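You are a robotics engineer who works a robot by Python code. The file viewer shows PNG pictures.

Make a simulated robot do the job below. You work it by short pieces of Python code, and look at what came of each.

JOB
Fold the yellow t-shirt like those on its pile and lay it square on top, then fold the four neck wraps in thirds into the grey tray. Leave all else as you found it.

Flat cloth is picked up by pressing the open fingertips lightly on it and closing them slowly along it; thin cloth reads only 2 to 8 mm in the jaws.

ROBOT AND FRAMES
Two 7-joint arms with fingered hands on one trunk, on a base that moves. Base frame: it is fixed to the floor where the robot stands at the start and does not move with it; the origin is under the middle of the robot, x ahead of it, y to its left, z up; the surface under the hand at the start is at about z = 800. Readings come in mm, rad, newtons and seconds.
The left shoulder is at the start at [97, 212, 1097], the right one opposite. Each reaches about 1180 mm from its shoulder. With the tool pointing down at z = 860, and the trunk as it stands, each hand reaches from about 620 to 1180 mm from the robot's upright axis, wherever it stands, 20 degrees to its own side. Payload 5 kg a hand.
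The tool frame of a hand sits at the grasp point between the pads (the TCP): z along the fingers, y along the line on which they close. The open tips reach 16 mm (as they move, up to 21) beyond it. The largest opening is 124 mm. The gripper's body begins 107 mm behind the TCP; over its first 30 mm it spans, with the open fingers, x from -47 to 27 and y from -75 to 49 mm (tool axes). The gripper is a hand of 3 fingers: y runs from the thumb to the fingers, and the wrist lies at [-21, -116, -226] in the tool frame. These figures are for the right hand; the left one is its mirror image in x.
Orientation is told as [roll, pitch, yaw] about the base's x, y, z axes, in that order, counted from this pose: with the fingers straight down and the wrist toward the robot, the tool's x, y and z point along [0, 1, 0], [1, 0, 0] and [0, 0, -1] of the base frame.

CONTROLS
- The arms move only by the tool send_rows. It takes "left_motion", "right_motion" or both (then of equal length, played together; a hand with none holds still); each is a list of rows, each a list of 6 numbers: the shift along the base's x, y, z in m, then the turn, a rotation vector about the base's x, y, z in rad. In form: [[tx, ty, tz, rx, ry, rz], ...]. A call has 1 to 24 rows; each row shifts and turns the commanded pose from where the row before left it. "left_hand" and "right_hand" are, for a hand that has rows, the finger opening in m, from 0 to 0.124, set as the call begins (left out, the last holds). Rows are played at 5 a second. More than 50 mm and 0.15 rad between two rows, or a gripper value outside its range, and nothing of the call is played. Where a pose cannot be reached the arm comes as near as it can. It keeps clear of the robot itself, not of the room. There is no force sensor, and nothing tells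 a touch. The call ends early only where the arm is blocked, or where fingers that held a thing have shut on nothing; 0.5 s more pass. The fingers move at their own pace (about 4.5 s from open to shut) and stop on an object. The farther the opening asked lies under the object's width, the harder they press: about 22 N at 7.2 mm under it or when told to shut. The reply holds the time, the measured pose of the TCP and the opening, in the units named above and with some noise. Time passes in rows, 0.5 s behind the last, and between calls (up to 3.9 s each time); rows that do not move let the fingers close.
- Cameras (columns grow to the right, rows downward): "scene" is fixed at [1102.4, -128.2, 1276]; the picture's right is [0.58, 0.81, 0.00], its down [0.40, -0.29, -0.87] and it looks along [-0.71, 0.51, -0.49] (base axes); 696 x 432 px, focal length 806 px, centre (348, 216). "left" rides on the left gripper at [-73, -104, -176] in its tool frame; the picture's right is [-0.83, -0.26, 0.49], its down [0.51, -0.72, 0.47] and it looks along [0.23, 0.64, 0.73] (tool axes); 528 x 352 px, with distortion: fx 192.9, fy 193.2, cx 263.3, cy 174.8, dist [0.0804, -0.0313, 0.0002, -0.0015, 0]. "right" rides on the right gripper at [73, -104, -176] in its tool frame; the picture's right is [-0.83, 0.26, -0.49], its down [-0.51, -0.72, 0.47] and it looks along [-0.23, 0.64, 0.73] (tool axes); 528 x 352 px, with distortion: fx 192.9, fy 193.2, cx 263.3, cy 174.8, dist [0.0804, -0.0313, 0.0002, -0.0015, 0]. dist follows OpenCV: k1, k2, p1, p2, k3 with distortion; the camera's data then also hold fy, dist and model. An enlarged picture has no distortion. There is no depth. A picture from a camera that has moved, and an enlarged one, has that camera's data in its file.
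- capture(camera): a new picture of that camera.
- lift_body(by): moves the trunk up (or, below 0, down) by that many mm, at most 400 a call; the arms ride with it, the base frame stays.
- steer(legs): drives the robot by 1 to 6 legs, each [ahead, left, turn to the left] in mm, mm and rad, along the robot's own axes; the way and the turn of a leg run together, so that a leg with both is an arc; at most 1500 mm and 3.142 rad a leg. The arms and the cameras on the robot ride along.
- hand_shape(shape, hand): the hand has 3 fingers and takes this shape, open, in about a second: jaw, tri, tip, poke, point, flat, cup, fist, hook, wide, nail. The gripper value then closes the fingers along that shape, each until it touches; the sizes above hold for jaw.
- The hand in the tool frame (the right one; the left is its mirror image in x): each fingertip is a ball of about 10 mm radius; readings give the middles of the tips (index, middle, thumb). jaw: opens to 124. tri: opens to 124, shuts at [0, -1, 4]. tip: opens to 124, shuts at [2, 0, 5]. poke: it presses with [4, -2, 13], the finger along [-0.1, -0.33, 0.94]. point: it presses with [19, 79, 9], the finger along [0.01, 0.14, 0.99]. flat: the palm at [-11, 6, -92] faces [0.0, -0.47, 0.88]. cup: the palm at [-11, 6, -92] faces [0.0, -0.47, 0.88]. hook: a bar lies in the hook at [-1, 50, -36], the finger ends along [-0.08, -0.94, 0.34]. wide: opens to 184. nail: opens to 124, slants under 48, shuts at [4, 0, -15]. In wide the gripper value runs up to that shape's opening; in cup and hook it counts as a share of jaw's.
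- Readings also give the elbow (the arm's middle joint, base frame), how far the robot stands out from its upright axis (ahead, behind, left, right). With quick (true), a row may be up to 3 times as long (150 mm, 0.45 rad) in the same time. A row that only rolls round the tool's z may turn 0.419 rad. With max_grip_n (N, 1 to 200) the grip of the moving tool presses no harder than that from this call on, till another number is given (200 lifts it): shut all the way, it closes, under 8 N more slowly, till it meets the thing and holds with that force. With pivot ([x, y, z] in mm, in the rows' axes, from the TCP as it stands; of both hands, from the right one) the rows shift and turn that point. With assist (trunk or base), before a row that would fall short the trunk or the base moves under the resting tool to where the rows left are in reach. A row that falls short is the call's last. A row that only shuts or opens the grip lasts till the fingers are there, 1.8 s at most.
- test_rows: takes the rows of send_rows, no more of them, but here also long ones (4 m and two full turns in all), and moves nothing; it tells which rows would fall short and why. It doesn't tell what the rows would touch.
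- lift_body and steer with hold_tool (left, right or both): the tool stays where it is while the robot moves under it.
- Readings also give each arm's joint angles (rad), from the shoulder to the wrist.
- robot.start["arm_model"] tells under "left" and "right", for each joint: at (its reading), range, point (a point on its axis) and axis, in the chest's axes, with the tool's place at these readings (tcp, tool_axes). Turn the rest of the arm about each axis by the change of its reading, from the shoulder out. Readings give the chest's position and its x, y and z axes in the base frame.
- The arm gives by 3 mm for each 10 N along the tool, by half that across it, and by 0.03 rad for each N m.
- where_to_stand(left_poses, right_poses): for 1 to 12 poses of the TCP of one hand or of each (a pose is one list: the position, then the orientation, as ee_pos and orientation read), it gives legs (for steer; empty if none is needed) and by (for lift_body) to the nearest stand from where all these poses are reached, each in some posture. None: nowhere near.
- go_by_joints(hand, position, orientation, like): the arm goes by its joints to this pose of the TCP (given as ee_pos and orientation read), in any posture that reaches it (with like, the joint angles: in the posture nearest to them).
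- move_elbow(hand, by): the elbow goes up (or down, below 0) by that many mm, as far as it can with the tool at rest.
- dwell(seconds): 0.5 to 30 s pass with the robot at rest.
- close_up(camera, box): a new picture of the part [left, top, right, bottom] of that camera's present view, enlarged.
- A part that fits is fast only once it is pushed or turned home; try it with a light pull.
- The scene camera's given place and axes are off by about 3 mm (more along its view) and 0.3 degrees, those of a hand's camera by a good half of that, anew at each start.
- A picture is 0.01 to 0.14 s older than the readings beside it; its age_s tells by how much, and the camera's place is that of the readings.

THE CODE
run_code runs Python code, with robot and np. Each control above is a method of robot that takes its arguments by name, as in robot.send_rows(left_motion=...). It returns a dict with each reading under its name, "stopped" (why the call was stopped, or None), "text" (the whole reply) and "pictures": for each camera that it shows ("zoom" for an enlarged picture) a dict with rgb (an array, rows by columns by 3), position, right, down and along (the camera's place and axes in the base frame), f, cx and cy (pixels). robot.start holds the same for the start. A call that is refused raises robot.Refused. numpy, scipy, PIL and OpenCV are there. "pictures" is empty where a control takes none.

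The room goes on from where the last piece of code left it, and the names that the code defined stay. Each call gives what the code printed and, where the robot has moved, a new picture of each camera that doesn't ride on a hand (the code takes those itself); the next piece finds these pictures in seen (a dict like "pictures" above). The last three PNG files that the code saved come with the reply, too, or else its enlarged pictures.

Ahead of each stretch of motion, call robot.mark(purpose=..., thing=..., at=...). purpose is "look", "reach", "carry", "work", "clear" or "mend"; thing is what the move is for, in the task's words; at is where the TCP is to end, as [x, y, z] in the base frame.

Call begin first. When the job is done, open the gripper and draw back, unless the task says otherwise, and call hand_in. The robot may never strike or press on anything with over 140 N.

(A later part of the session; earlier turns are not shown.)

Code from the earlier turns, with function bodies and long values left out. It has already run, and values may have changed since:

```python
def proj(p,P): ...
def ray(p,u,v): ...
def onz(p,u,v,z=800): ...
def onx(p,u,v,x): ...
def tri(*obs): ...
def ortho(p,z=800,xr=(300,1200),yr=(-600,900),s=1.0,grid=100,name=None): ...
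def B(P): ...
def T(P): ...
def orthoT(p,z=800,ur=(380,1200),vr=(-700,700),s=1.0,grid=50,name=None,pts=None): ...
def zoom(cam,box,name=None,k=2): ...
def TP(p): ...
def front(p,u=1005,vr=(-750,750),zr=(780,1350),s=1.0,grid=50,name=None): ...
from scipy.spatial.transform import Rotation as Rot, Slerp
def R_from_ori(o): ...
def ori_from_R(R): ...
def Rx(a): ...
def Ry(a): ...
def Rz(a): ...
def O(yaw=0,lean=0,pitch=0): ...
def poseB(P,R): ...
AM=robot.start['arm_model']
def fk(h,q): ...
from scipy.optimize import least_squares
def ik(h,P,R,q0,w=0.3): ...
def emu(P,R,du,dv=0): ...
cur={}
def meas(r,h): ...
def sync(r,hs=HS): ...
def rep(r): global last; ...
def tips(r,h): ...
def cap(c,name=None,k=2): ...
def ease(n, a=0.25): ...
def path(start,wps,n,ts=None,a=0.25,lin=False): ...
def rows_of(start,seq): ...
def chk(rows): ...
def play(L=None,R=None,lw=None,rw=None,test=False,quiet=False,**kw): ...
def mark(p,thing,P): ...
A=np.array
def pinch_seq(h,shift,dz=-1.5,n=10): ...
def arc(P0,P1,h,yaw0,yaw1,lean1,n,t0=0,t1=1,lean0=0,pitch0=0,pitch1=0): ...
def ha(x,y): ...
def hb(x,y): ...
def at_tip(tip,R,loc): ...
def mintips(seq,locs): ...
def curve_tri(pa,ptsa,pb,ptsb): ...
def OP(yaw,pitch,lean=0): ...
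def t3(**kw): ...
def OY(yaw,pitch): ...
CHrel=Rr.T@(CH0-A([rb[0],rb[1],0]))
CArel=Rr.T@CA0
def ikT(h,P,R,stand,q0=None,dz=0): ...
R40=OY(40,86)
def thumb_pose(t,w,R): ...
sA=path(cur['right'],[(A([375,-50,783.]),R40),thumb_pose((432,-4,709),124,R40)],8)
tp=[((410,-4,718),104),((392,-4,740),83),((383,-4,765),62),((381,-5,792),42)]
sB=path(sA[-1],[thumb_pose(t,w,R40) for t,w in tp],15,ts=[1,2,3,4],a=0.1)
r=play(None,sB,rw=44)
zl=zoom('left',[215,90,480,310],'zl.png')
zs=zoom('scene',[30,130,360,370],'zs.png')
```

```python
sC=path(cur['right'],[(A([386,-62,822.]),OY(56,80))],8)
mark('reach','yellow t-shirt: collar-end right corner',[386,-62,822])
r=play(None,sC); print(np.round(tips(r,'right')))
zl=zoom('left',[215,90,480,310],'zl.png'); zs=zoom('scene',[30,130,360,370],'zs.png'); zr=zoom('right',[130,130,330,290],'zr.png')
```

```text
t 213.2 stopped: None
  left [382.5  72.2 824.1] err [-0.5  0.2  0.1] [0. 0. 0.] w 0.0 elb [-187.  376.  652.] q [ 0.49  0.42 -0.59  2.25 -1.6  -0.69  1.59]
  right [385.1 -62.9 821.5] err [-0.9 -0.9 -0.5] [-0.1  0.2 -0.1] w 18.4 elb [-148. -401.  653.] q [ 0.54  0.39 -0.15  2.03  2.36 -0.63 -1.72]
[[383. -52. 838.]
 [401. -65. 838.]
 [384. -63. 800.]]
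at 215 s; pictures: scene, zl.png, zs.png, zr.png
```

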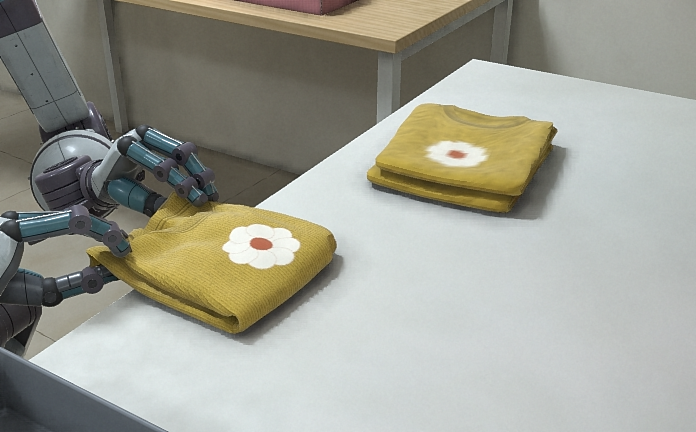

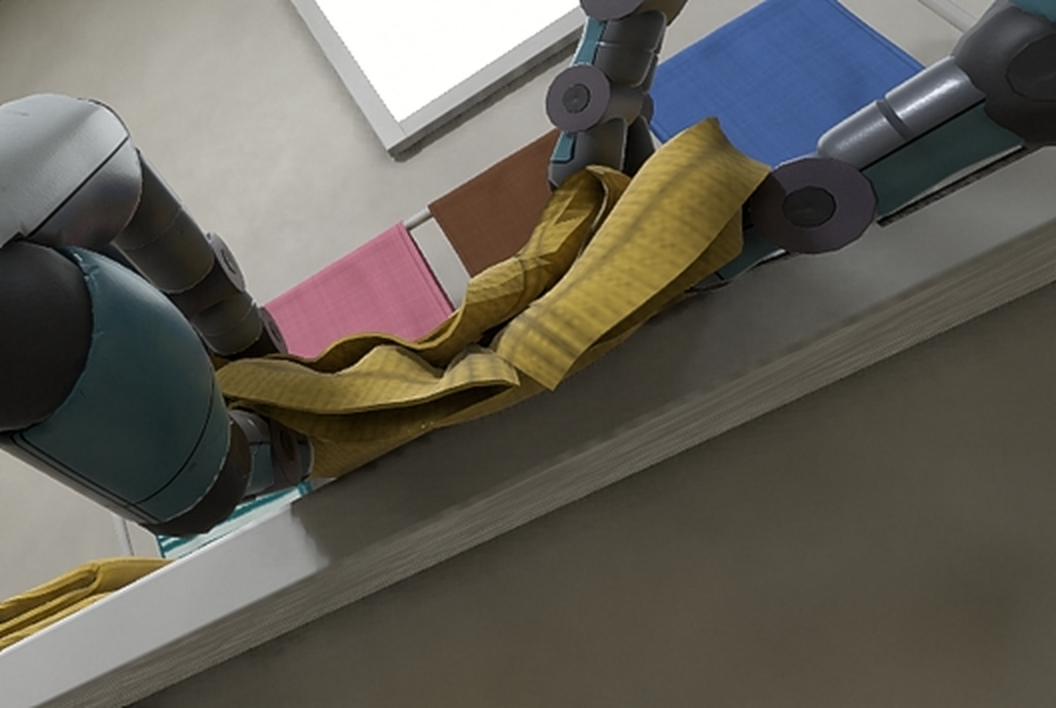

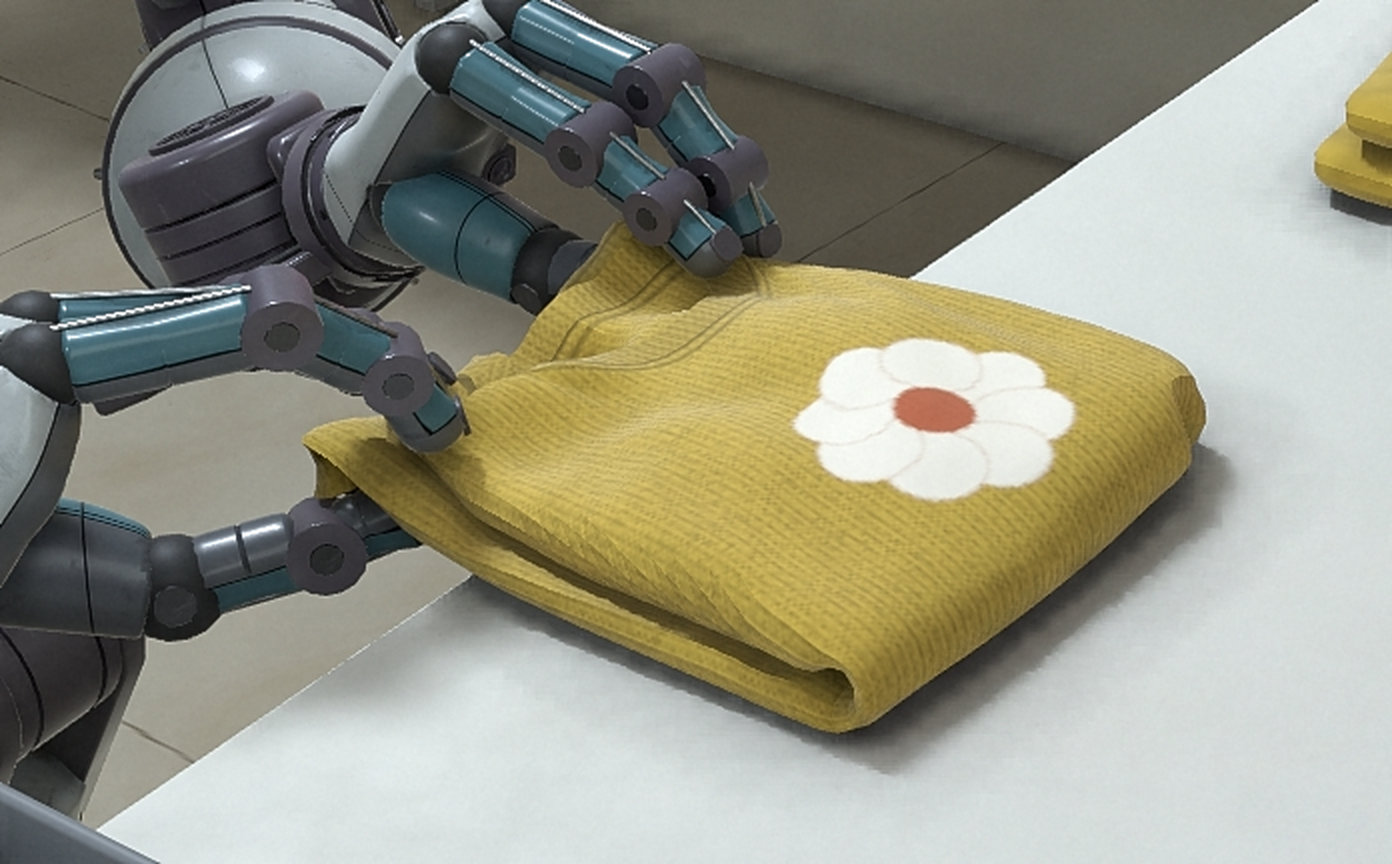

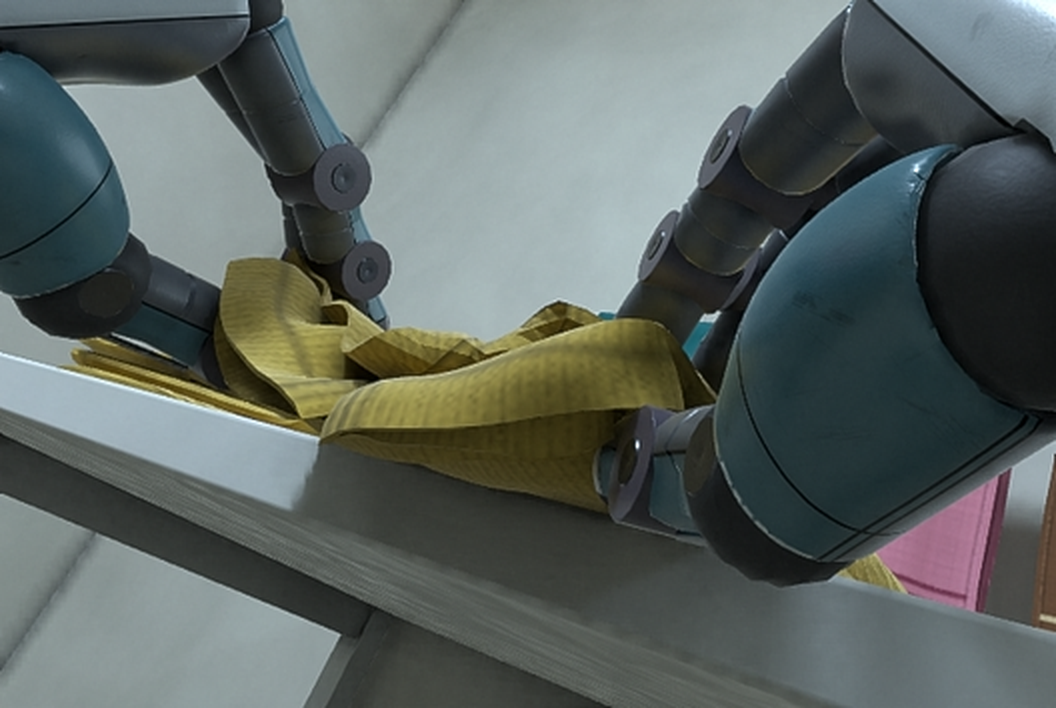

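```python
zs2=zoom('scene',[75,215,165,300],'zs2.png'); zl2=zoom('left',[335,110,425,190],'zl2.png')
print('collar tip',t3(zl=(595,167),zr=(560,302)))
print('hem corner',t3(zl=(715,118),zs=(303,438)),'hem tip down',t3(zl=(772,168),zs=(318,497)))
for pt in [(390,425),(410,450),(440,480),(470,500)]:
    print(pt,[np.round(T(onz(zs,pt[0]/2,pt[1]/2,z))) for z in (810,820,830)])
```

```text
collar tip (array([353., -46., 826.]), [1.3, 1.3])
hem corner (array([349., -73., 820.]), [1.1, 1.1]) hem tip down (array([359., -78., 806.]), [1.4, 1.4])
(390, 425) [array([353., -45., 810.]), array([366., -55., 820.]), array([379., -66., 830.])]
(410, 450) [array([368., -52., 810.]), array([381., -62., 820.]), array([394., -73., 830.])]
(440, 480) [array([388., -59., 810.]), array([400., -70., 820.]), array([413., -80., 830.])]
(470, 500) [array([403., -62., 810.]), array([415., -73., 820.]), array([427., -83., 830.])]
at 215 s; pictures: zs2.png, zl2.png
```

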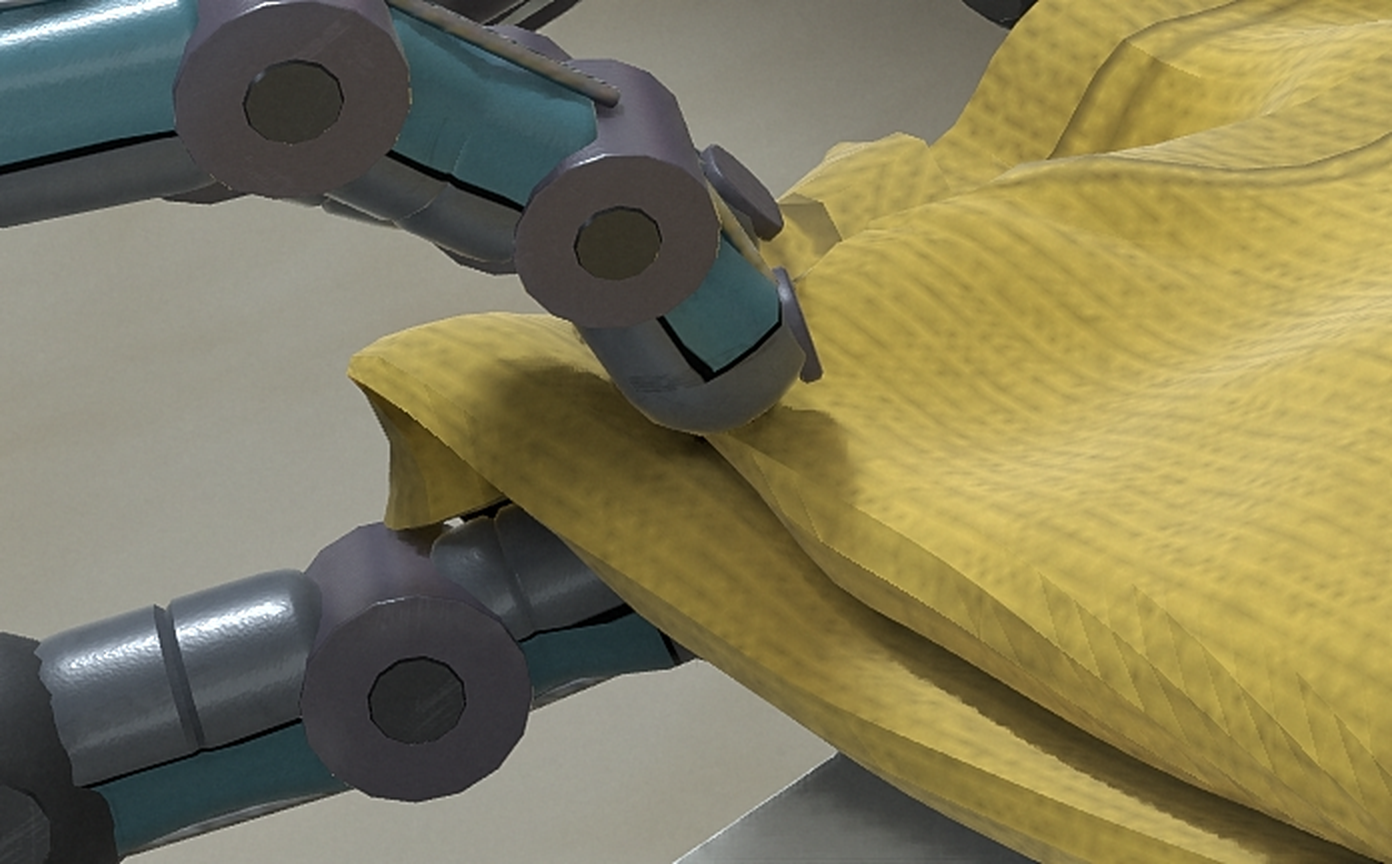

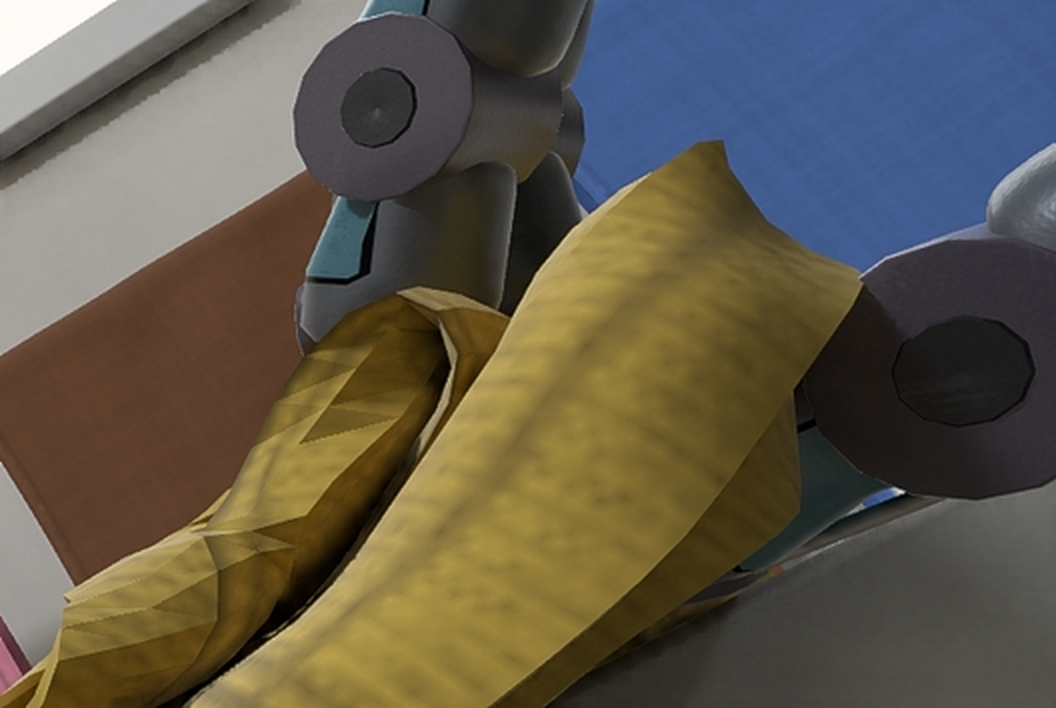

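```python
Rq=OY(58,55); th=A([384,-62,802.])
s1=path(cur['right'],[thumb_pose(th,38,Rq)],5)
s2=[thumb_pose(th+A([0,0,4*i/7]),max(38-5.4*i,2),Rq) for i in range(1,8)]+[thumb_pose(th+A([0,0,4]),2,Rq)]*2
mark('reach','yellow t-shirt: collar-end right corner',s2[-1][0])
r=play(None,s1,rw=40,quiet=True); print(np.round(tips(r,'right')),r['right_width'])
r=play(None,s2,rw=0); print(np.round(tips(r,'right')),r['right_fingertips'])
zl=zoom('left',[215,90,480,310],'zl.png'); zs2=zoom('scene',[75,205,175,300],'zs2.png'); zr=zoom('right',[130,130,330,290],'zr.png')
```

```text
[[394. -29. 849.]
 [415. -42. 849.]
 [382. -63. 800.]] 36.7
t 219.1 stopped: None
  left [382.5  72.1 824.2] err [-0.5  0.1  0.2] [ 0. -0. -0.] w 0.0 elb [-187.  376.  652.] q [ 0.49  0.42 -0.59  2.25 -1.59 -0.69  1.59]
  right [385.6 -59.2 817.1] err [-0.6 -0.8  0.7] [-0.1 -0.1  0.1] w 0.0 elb [ -38. -600.  822.] q [ 0.89  0.96 -0.63  2.18  2.02 -0.17 -1.09]
[[383. -47. 821.]
 [404. -60. 820.]
 [383. -64. 802.]] [[8.5, 8.3, 5.6], [-16.3, 7.9, 5.5], [-0.5, -15.5, 4.7]]
at 219 s; pictures: scene, zl.png, zs2.png, zr.png
```

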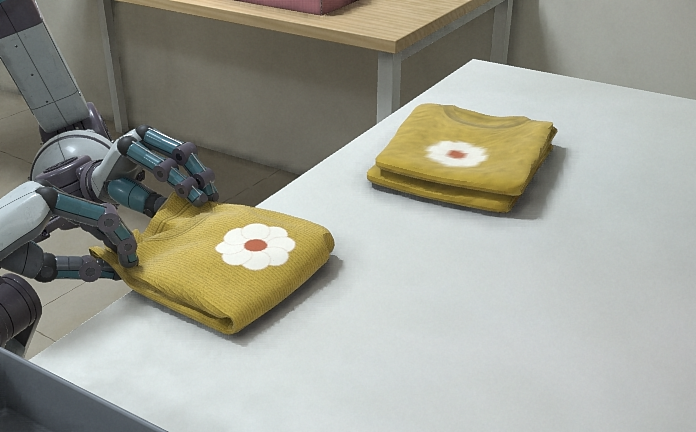

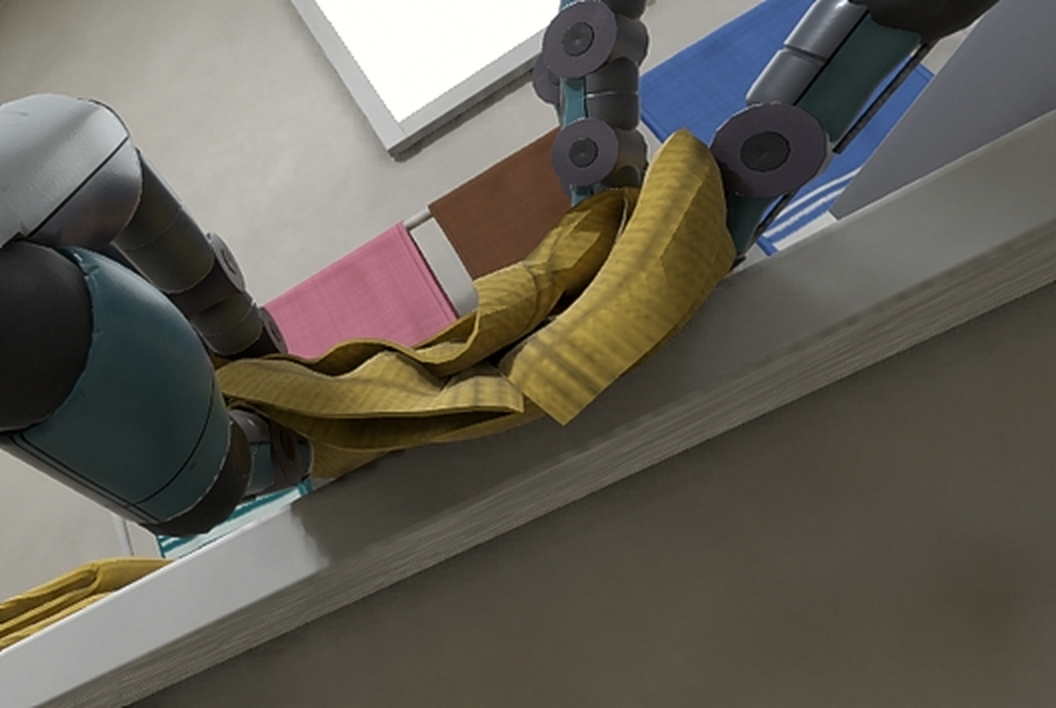

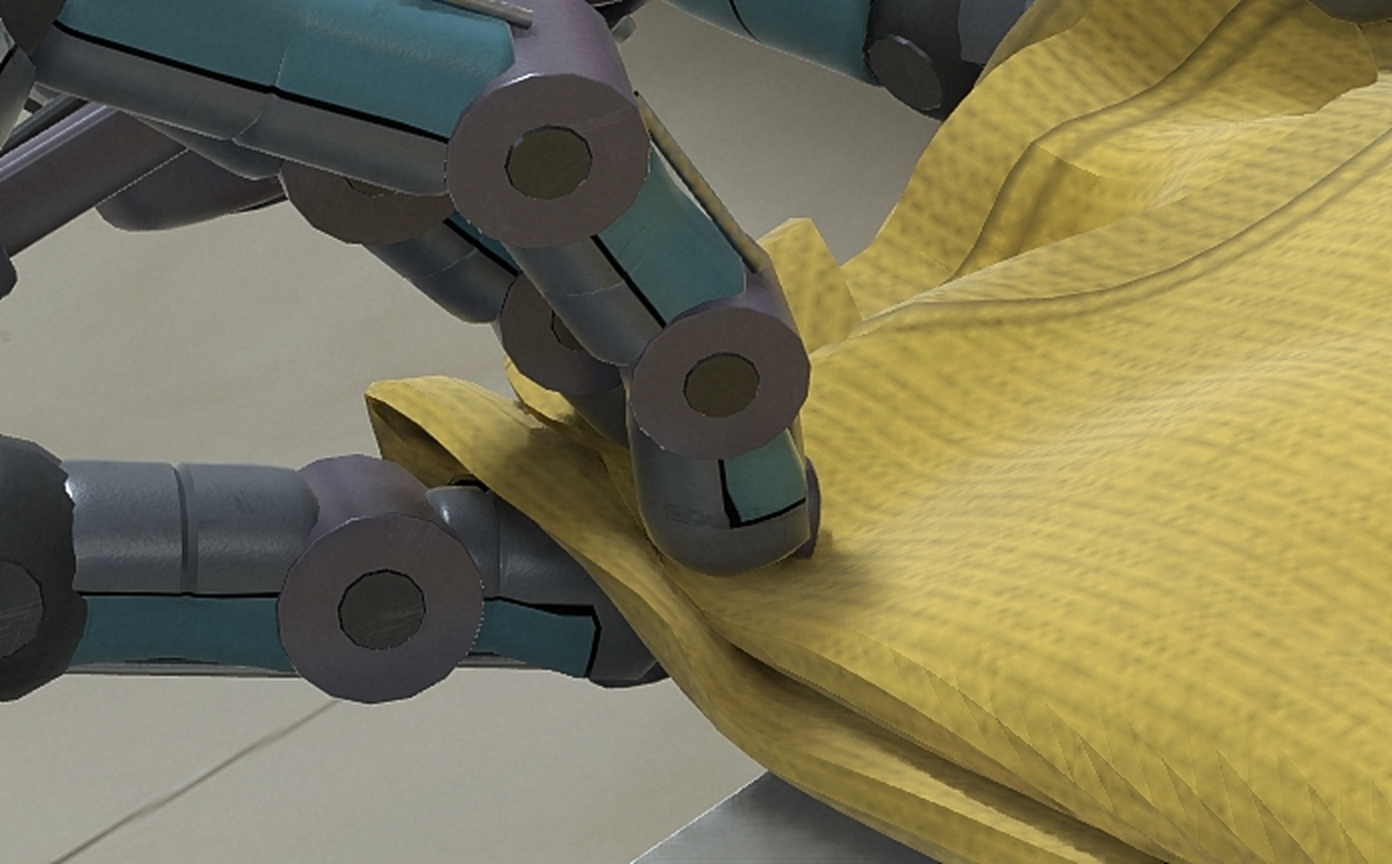

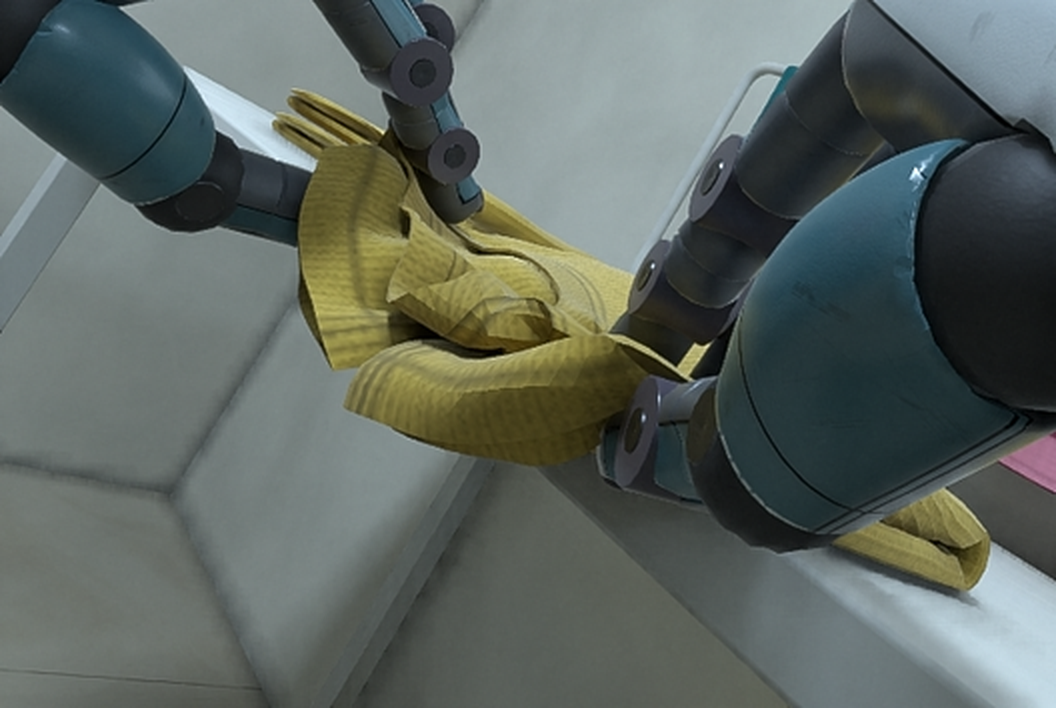

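```python
ps=cap('scene')
zs=zoom('scene',[80,170,360,350],'zs.png'); zp=zoom('scene',[350,85,580,230],'zp.png')
orthoT(zp,830,(460,720),(220,520),3,grid=20,name='o.png');
```

```text
at 219 s; pictures: zs.png, zp.png, o.png
```

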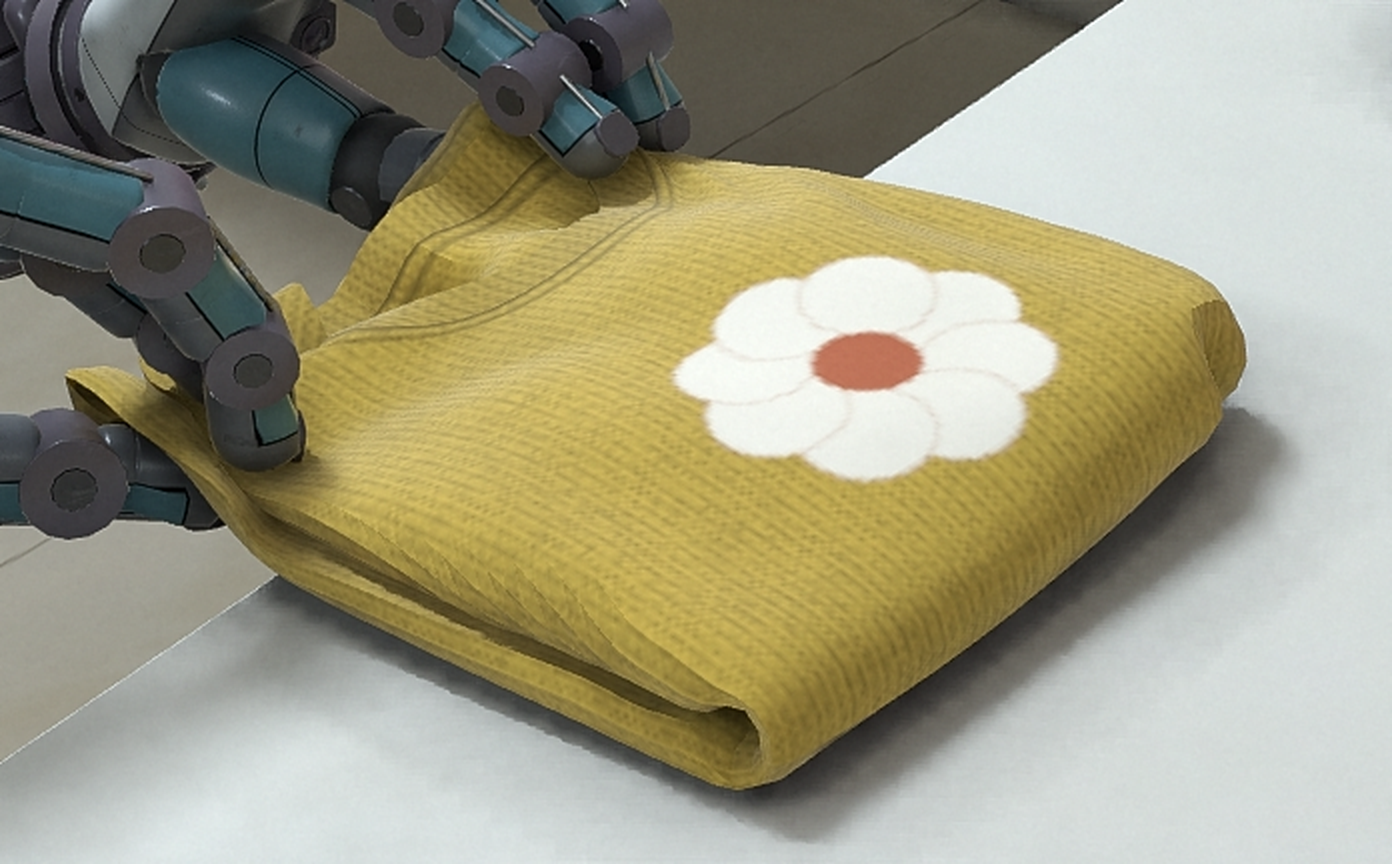

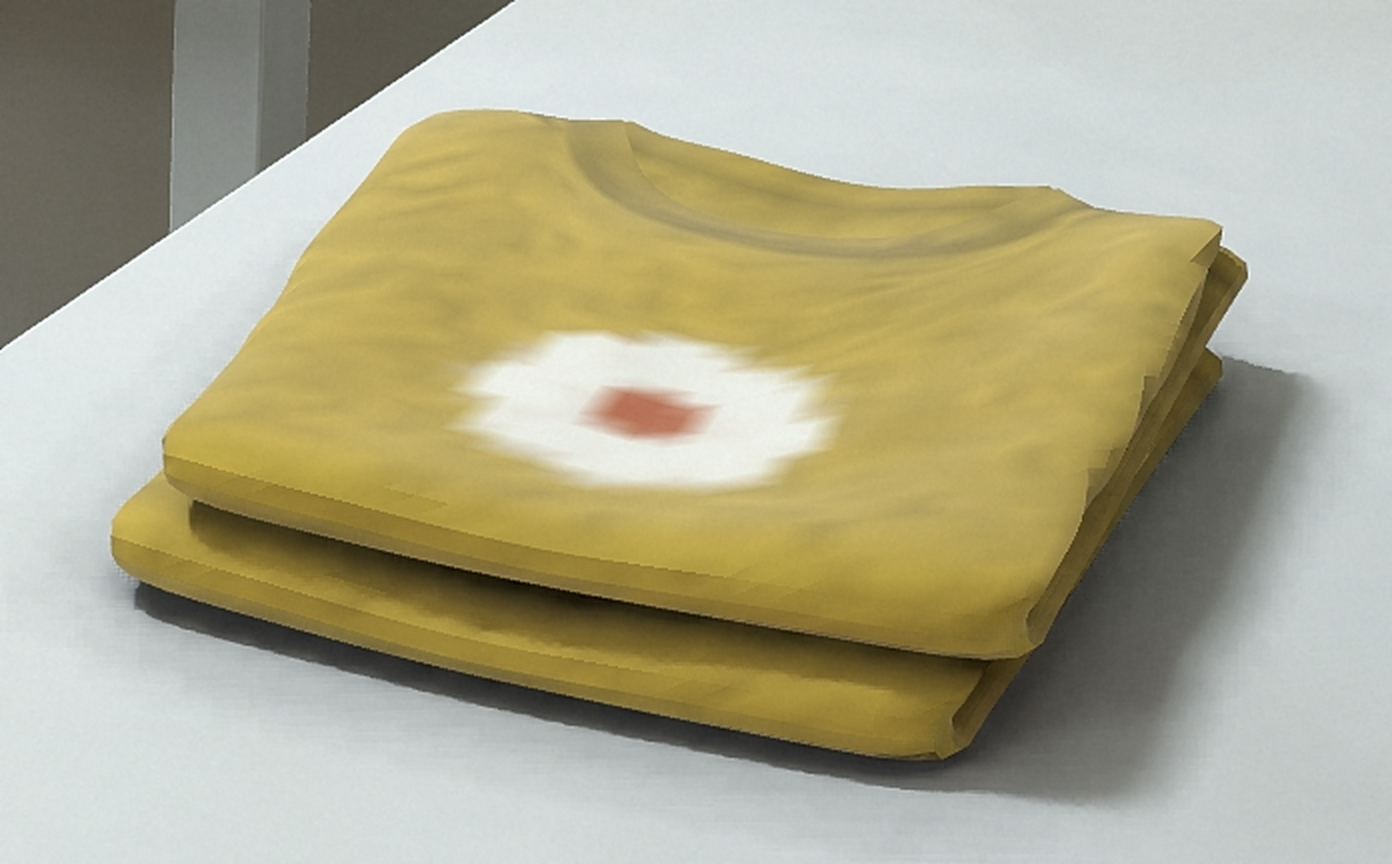

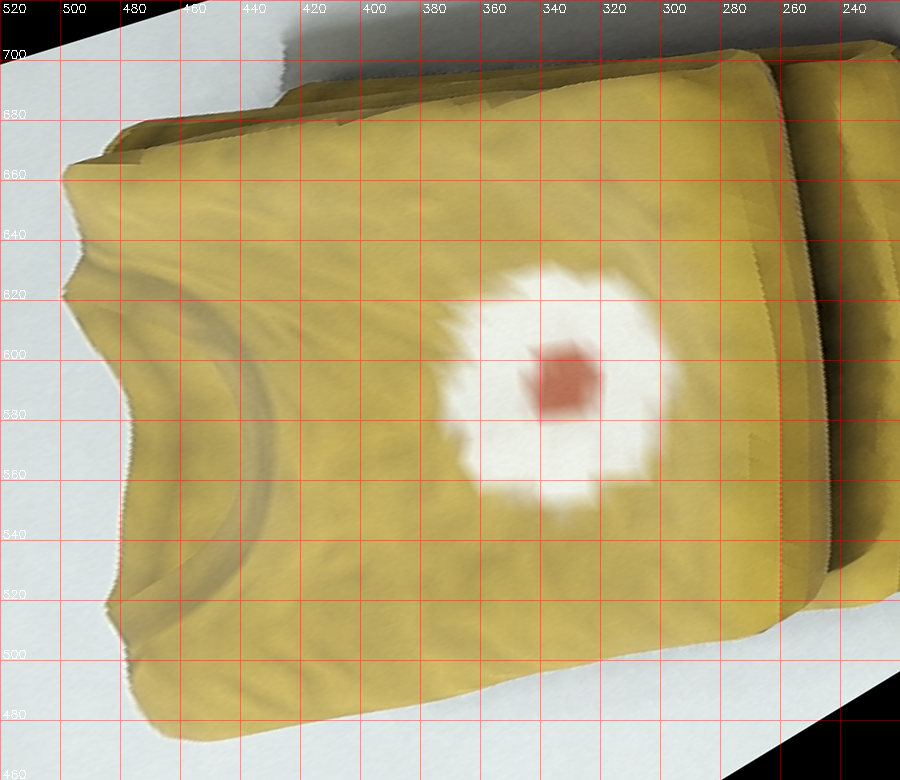

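```python
PL0,RL0=cur['left'];PR0,RR0=cur['right']
wl=[];wr=[]
for (du,dz,f) in [(18,70,0.35),(72,155,0.75),(130,235,1.0)]:
    wl.append((PL0+A([du,0,dz]),Ry(38*f)@RL0)); wr.append((PR0+A([du,0,dz+5*f]),Ry(28*f)@RR0))
n=16
sL=path(cur['left'],wl,n,ts=[1,2.5,4]);sR=path(cur['right'],wr,n,ts=[1,2.5,4])
t=play(sL,sR,test=True)
if 'every row is in reach' in t['text']:
    mark('carry','yellow t-shirt onto its pile',sL[-1][0])
    r=play(sL,sR); print(r['left_fingertips'],r['right_fingertips'])
    pl=cap('left','l.png'); pr=cap('right','r.png'); ps=cap('scene','s.png')
```

```text
{'left': (np.float64(21.4), np.float64(0.069)), 'right': (np.float64(21.9), np.float64(0.051))}
every row is in reach
left fingertips at the last pose, as now bent (base frame): [[455.0, 264.0, 1060.0], [443.0, 283.0, 1059.0], [437.0, 263.0, 1047.0]]
right fingertips at the last pose, as now bent (base frame): [[493.0, 158.0, 1060.0], [515.0, 154.0, 1051.0], [491.0, 140.0, 1045.0]]
t 223.1 stopped: None
  left [ 513.1   72.7 1058.9] err [ 0.1  0.7 -0.1] [-0.1 -0.1 -0. ] w 0.0 elb [186. 300. 776.] q [ 1.37  0.23 -0.44  2.28 -0.05 -1.64  0.48]
  right [ 516.7  -59.2 1056.8] err [ 0.5 -0.8  0.4] [-0.2 -0.3 -0.1] w 0.0 elb [ 128. -606. 1167.] q [ 2.47  1.02 -1.83  1.93  2.45 -0.21 -0.35]
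[[-6.6, 8.3, 4.4], [15.6, 2.9, 4.2], [-0.8, -15.6, 2.9]] [[6.5, 6.8, 6.0], [-16.1, 7.1, 5.5], [-0.6, -14.9, 5.2]]
at 225 s; pictures: scene, l.png, r.png, s.png
```

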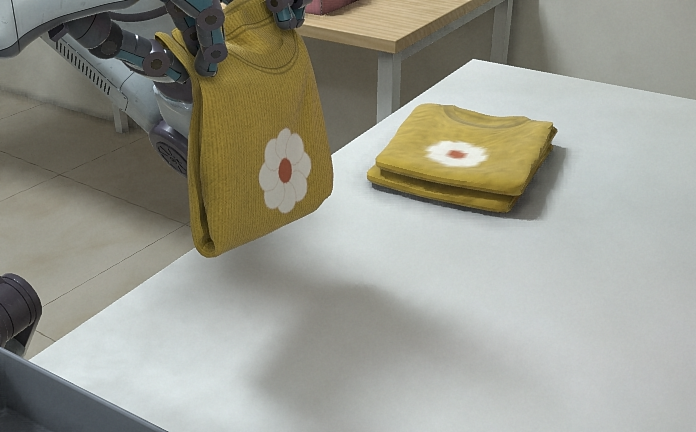

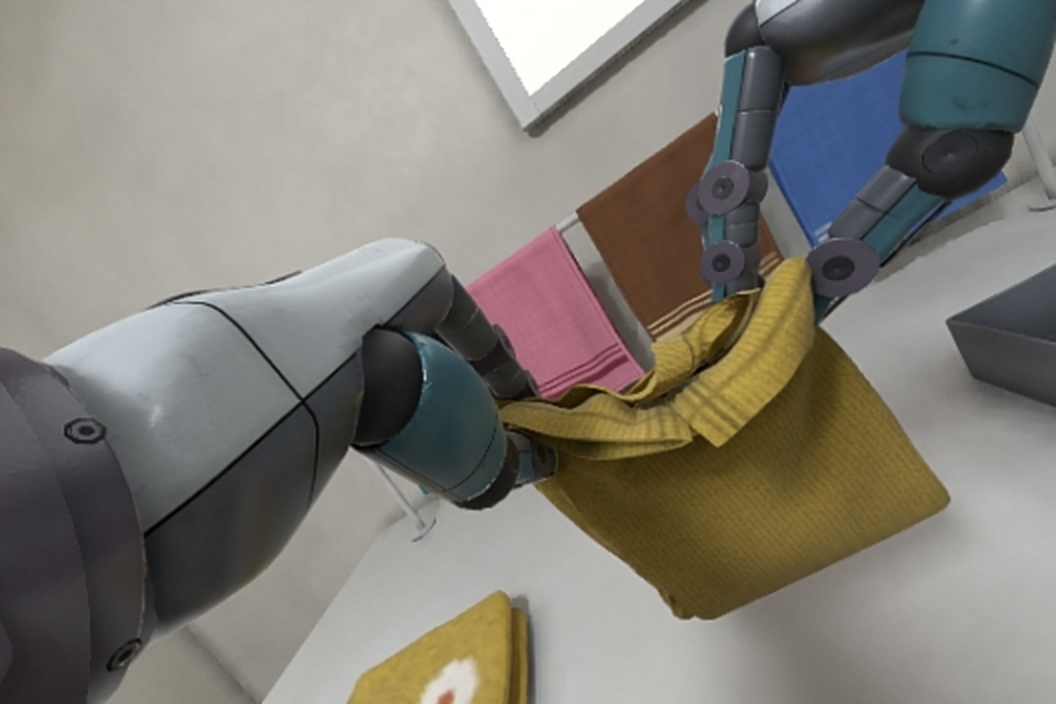

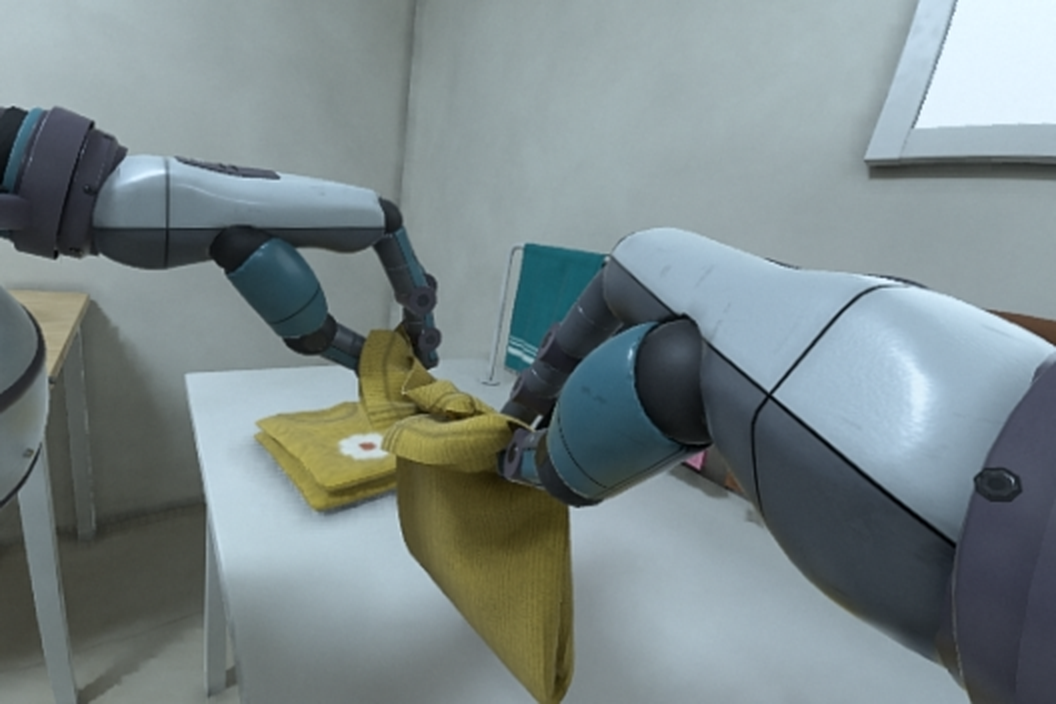

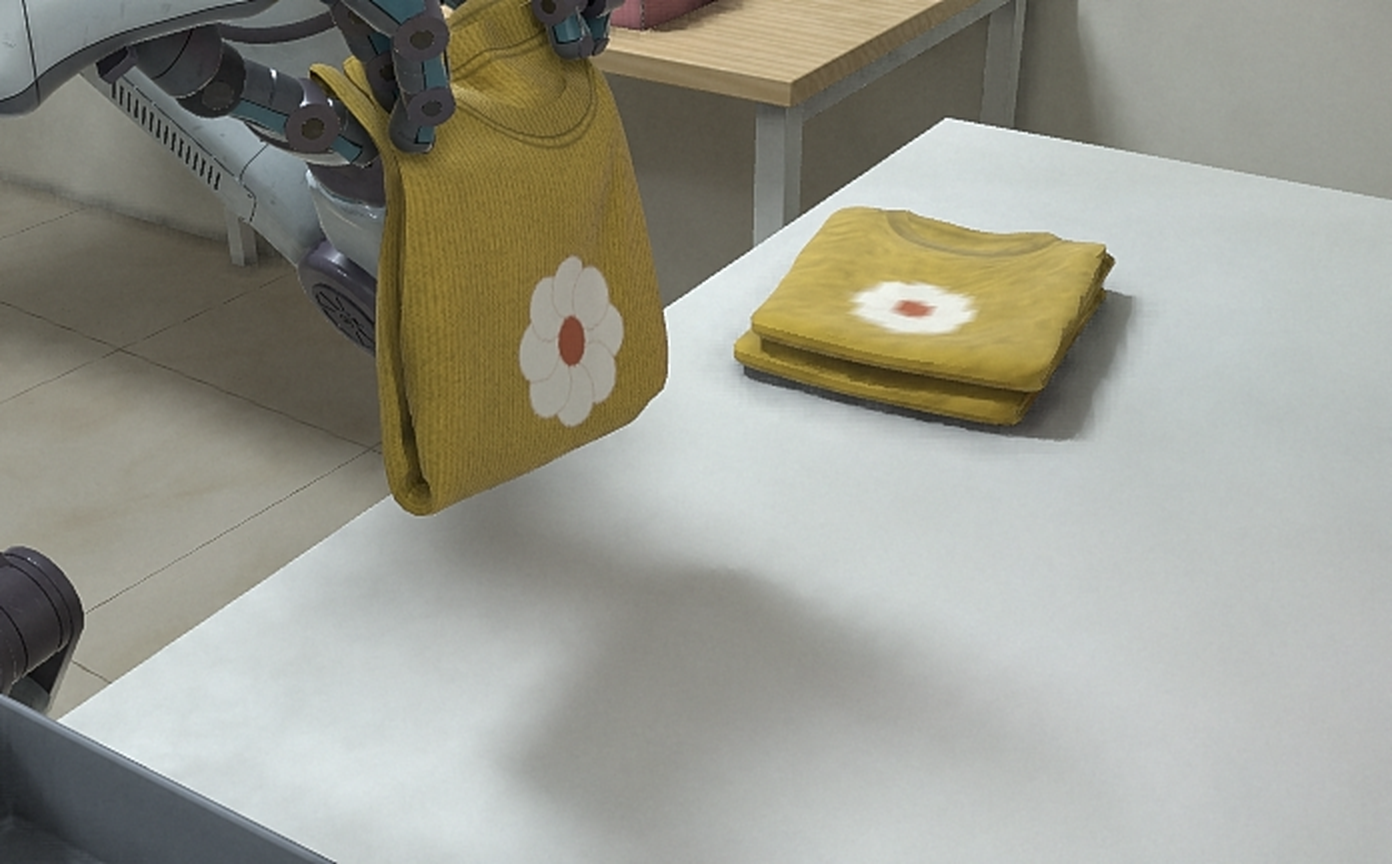

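```python
def ikE(h,P,R,stand,ez,q0,dz=0):
    Rr=Rz(stand[2]);C=Rr@CHrel+A([stand[0],stand[1],dz]);Ca=Rr@CArel
    Pc=Ca.T@(A(P,float)-C);Rc=Ca.T@R;rg=np.array(AM[h]['range'])
    def f(q):
        p,r,pts,_=fk(h,q)
        return np.r_[p-Pc,300*Rot.from_matrix(r@Rc.T).as_rotvec(),0.05*((Ca@pts[3]+C)[2]-ez)]
    s=least_squares(f,np.clip(q0,rg[:,0]+1e-3,rg[:,1]-1e-3),bounds=(rg[:,0],rg[:,1]))
    pts=fk(h,s.x)[2]@Ca.T+C
    return s.x,np.linalg.norm(s.fun[:6]),np.minimum(s.x-rg[:,0],rg[:,1]-s.x).min(),pts[3],pts[5]
for st in [(-150,300,0),(-100,300,0),(-180,330,0)]:
    print(st)
    for ez in (800,900,1000,1100):
        q,e,m,el,wr_=ikE('left',(645,449,850),OY(-79,50),st,ez,A([1.3,0.6,-0.5,1.5,2,-1.3,-1.2]));print('  L',np.round(q,2),round(e,1),round(m,2),np.round(el),np.round(wr_))
    for ez in (700,800,900,1000):
        q,e,m,el,wr_=ikE('right',(517,422,850),OY(-21,52),st,ez,A([1.2,0.2,-1.2,1.9,2,1.3,-2.]));print('  R',np.round(q,2),round(e,1),round(m,2),np.round(el),np.round(wr_))
```

```text
(-150, 300, 0)
  L [ 1.24  0.65 -0.4   1.5   2.16 -1.14 -1.21] 0.0 0.71 [199. 791. 800.] [619. 696. 906.]
  L [ 1.48  0.87 -0.9   1.5   2.6  -0.93 -1.47] 0.0 0.26 [208. 862. 900.] [619. 696. 906.]
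  L [ 1.68  0.94 -1.22  1.5   2.86 -0.86 -1.65] 0.2 0.0 [220. 881. 957.] [619. 696. 907.]
  L [ 1.68  0.94 -1.22  1.5   2.86 -0.86 -1.65] 0.5 0.0 [220. 881. 958.] [619. 696. 907.]
  R [ 1.18  0.05 -1.18  2.    2.08  1.81 -2.11] 0.0 0.2 [215.  99. 700.] [277. 491. 897.]
  R [ 1.4   0.12 -1.36  2.    2.27  2.01 -1.97] 0.1 0.0 [290.  69. 763.] [277. 491. 897.]
  R [ 1.4   0.12 -1.36  2.    2.27  2.01 -1.96] 0.5 0.0 [291.  69. 763.] [277. 491. 897.]
  R [ 1.4   0.12 -1.36  2.    2.27  2.01 -1.96] 0.8 0.0 [291.  69. 764.] [277. 491. 897.]
(-100, 300, 0)
  L [ 1.15  0.73 -0.4   1.65  2.2  -1.06 -1.2 ] 0.0 0.66 [208. 823. 800.] [619. 696. 906.]
  L [ 1.39  0.95 -0.86  1.65  2.6  -0.86 -1.46] 0.0 0.26 [220. 888. 900.] [619. 696. 906.]
  L [ 1.61  1.03 -1.18  1.65  2.86 -0.8  -1.65] 0.2 0.0 [232. 906. 959.] [619. 696. 907.]
  L [ 1.61  1.03 -1.18  1.65  2.86 -0.8  -1.65] 0.5 0.0 [233. 906. 959.] [619. 696. 907.]
  R [ 1.19  0.06 -1.28  2.08  2.04  1.92 -2.13] 0.0 0.09 [265.  95. 700.] [277. 491. 897.]
  R [ 1.28  0.09 -1.35  2.08  2.12  2.01 -2.07] 0.2 0.0 [299.  84. 725.] [277. 491. 897.]
  R [ 1.28  0.09 -1.35  2.08  2.12  2.01 -2.07] 0.5 0.0 [300.  83. 725.] [277. 491. 897.]
  R [ 1.28  0.09 -1.35  2.08  2.12  2.01 -2.07] 0.7 0.0 [300.  83. 726.] [277. 491. 897.]
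(-180, 330, 0)
  L [ 1.3   0.57 -0.43  1.42  2.11 -1.14 -1.21] 0.0 0.76 [199. 790. 800.] [619. 696. 906.]
  L [ 1.54  0.8  -0.95  1.42  2.59 -0.92 -1.47] 0.0 0.28 [210. 866. 900.] [619. 696. 906.]
  L [ 1.72  0.86 -1.26  1.42  2.86 -0.86 -1.64] 0.2 0.0 [221. 885. 956.] [619. 696. 907.]
  L [ 1.73  0.86 -1.26  1.42  2.86 -0.85 -1.64] 0.5 0.0 [221. 885. 957.] [619. 696. 907.]
  R [ 1.18  0.1  -1.11  2.01  2.12  1.74 -2.1 ] 0.0 0.27 [185. 105. 700.] [277. 491. 897.]
  R [ 1.48  0.2  -1.39  2.01  2.39  2.01 -1.88] 0.0 0.0 [284.  61. 794.] [277. 491. 897.]
  R [ 1.49  0.2  -1.39  2.01  2.39  2.01 -1.88] 0.5 0.0 [285.  60. 795.] [277. 491. 897.]
  R [ 1.49  0.2  -1.39  2.01  2.39  2.01 -1.87] 0.9 0.0 [285.  60. 795.] [277. 491. 897.]
at 225 s; pictures: none, as the robot has not moved
```

```python
mark('carry','yellow t-shirt onto its pile',cur['left'][0]+A([55,335,0]))
r=robot.steer(legs=[[58,335,0]]); sync(r); rep(r); rb=r['robot x, y, heading']; print(np.round(T([rb[0],rb[1],0])),np.degrees(rb[2])-23,r['stands out'])
pl=cap('left','l.png'); pr=cap('right','r.png')
```

```text
t 228.7 stopped: None
  left [ 568.4  401.5 1059.1] err [0. 0. 0.] [0. 0. 0.] w 0.0 elb [243. 632. 776.] q [ 1.37  0.23 -0.44  2.28 -0.06 -1.64  0.48]
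  right [ 570.4  269.8 1056.8] err [0. 0. 0.] [0. 0. 0.] w 0.0 elb [ 177. -274. 1167.] q [ 2.47  1.02 -1.83  1.93  2.44 -0.21 -0.35]
[-197.  322.    0.] 0.0901991437721783 [820.0, 300.0, 390.0, 690.0]
at 229 s; pictures: scene, l.png, r.png
```

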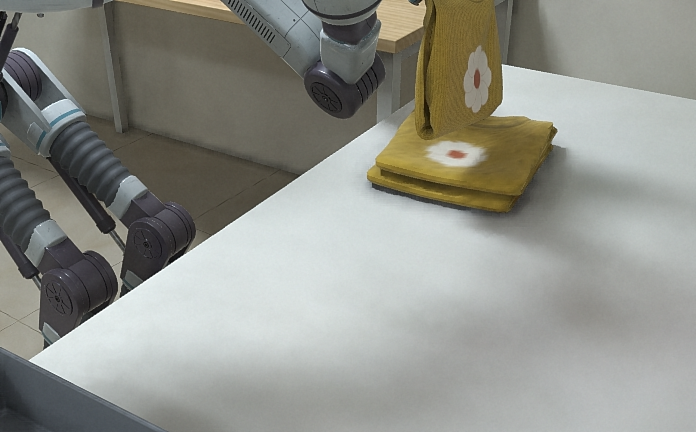

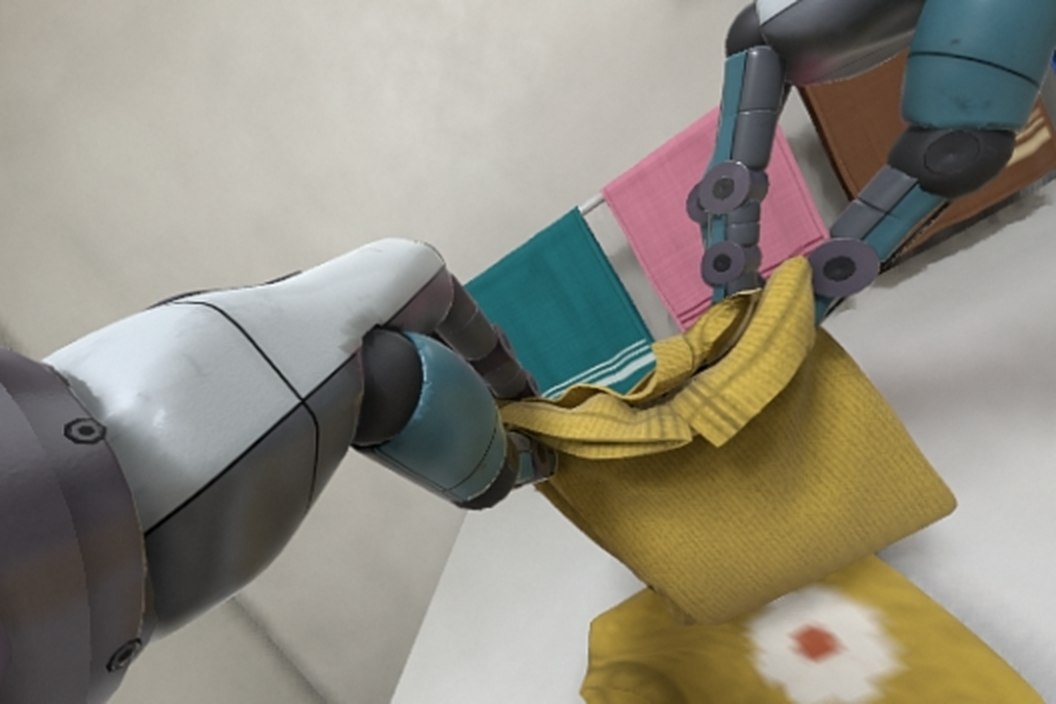

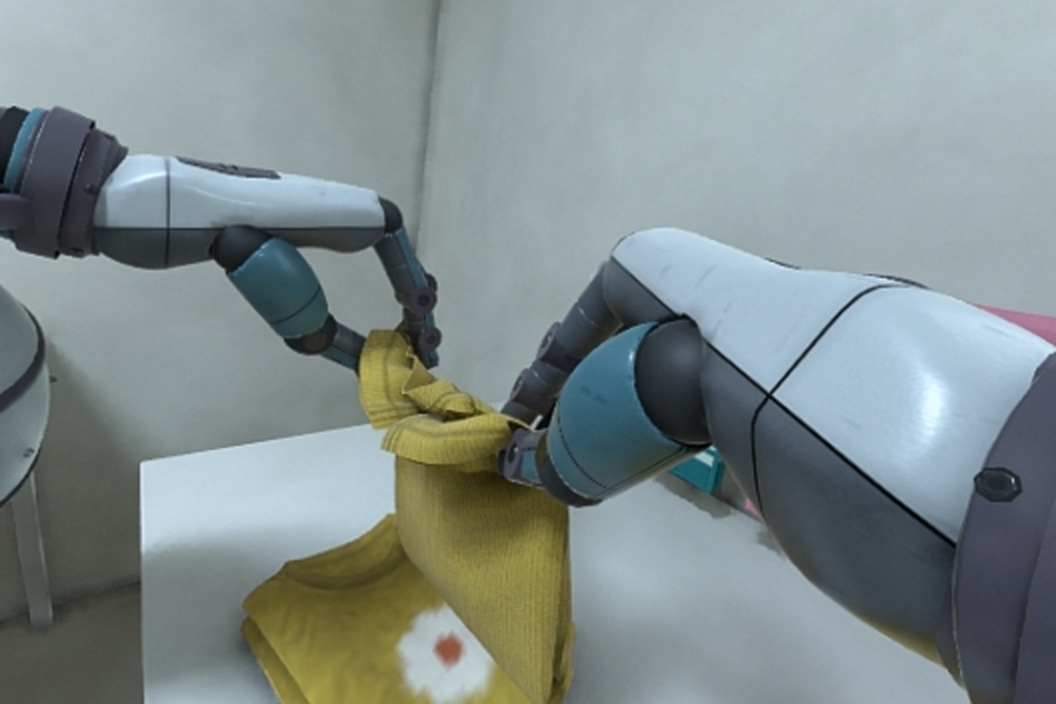

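```python
ps=cap('scene','s.png')
print('pile print',t3(pl=(815,643),pr=(449,649)),t3(pl=(815,643),ps=(911,308)),t3(pr=(449,649),ps=(911,308)))
print('bottom right',t3(pl=(955,508),ps=(850,273)),t3(pr=(555,700),ps=(850,273)))
print('bottom left',t3(pl=(700,622),ps=(992,228)))
```

```text
pile print (array([593., 329., 835.]), [2.1, 2.1]) (array([594., 328., 834.]), [2.0, 2.0]) (array([592., 329., 832.]), [0.2, 0.2])
bottom right (array([594., 229., 894.]), [1.6, 1.6]) (array([595., 230., 895.]), [0.4, 0.4])
bottom left (array([614., 391., 866.]), [6.1, 6.1])
at 229 s; pictures: s.png
```

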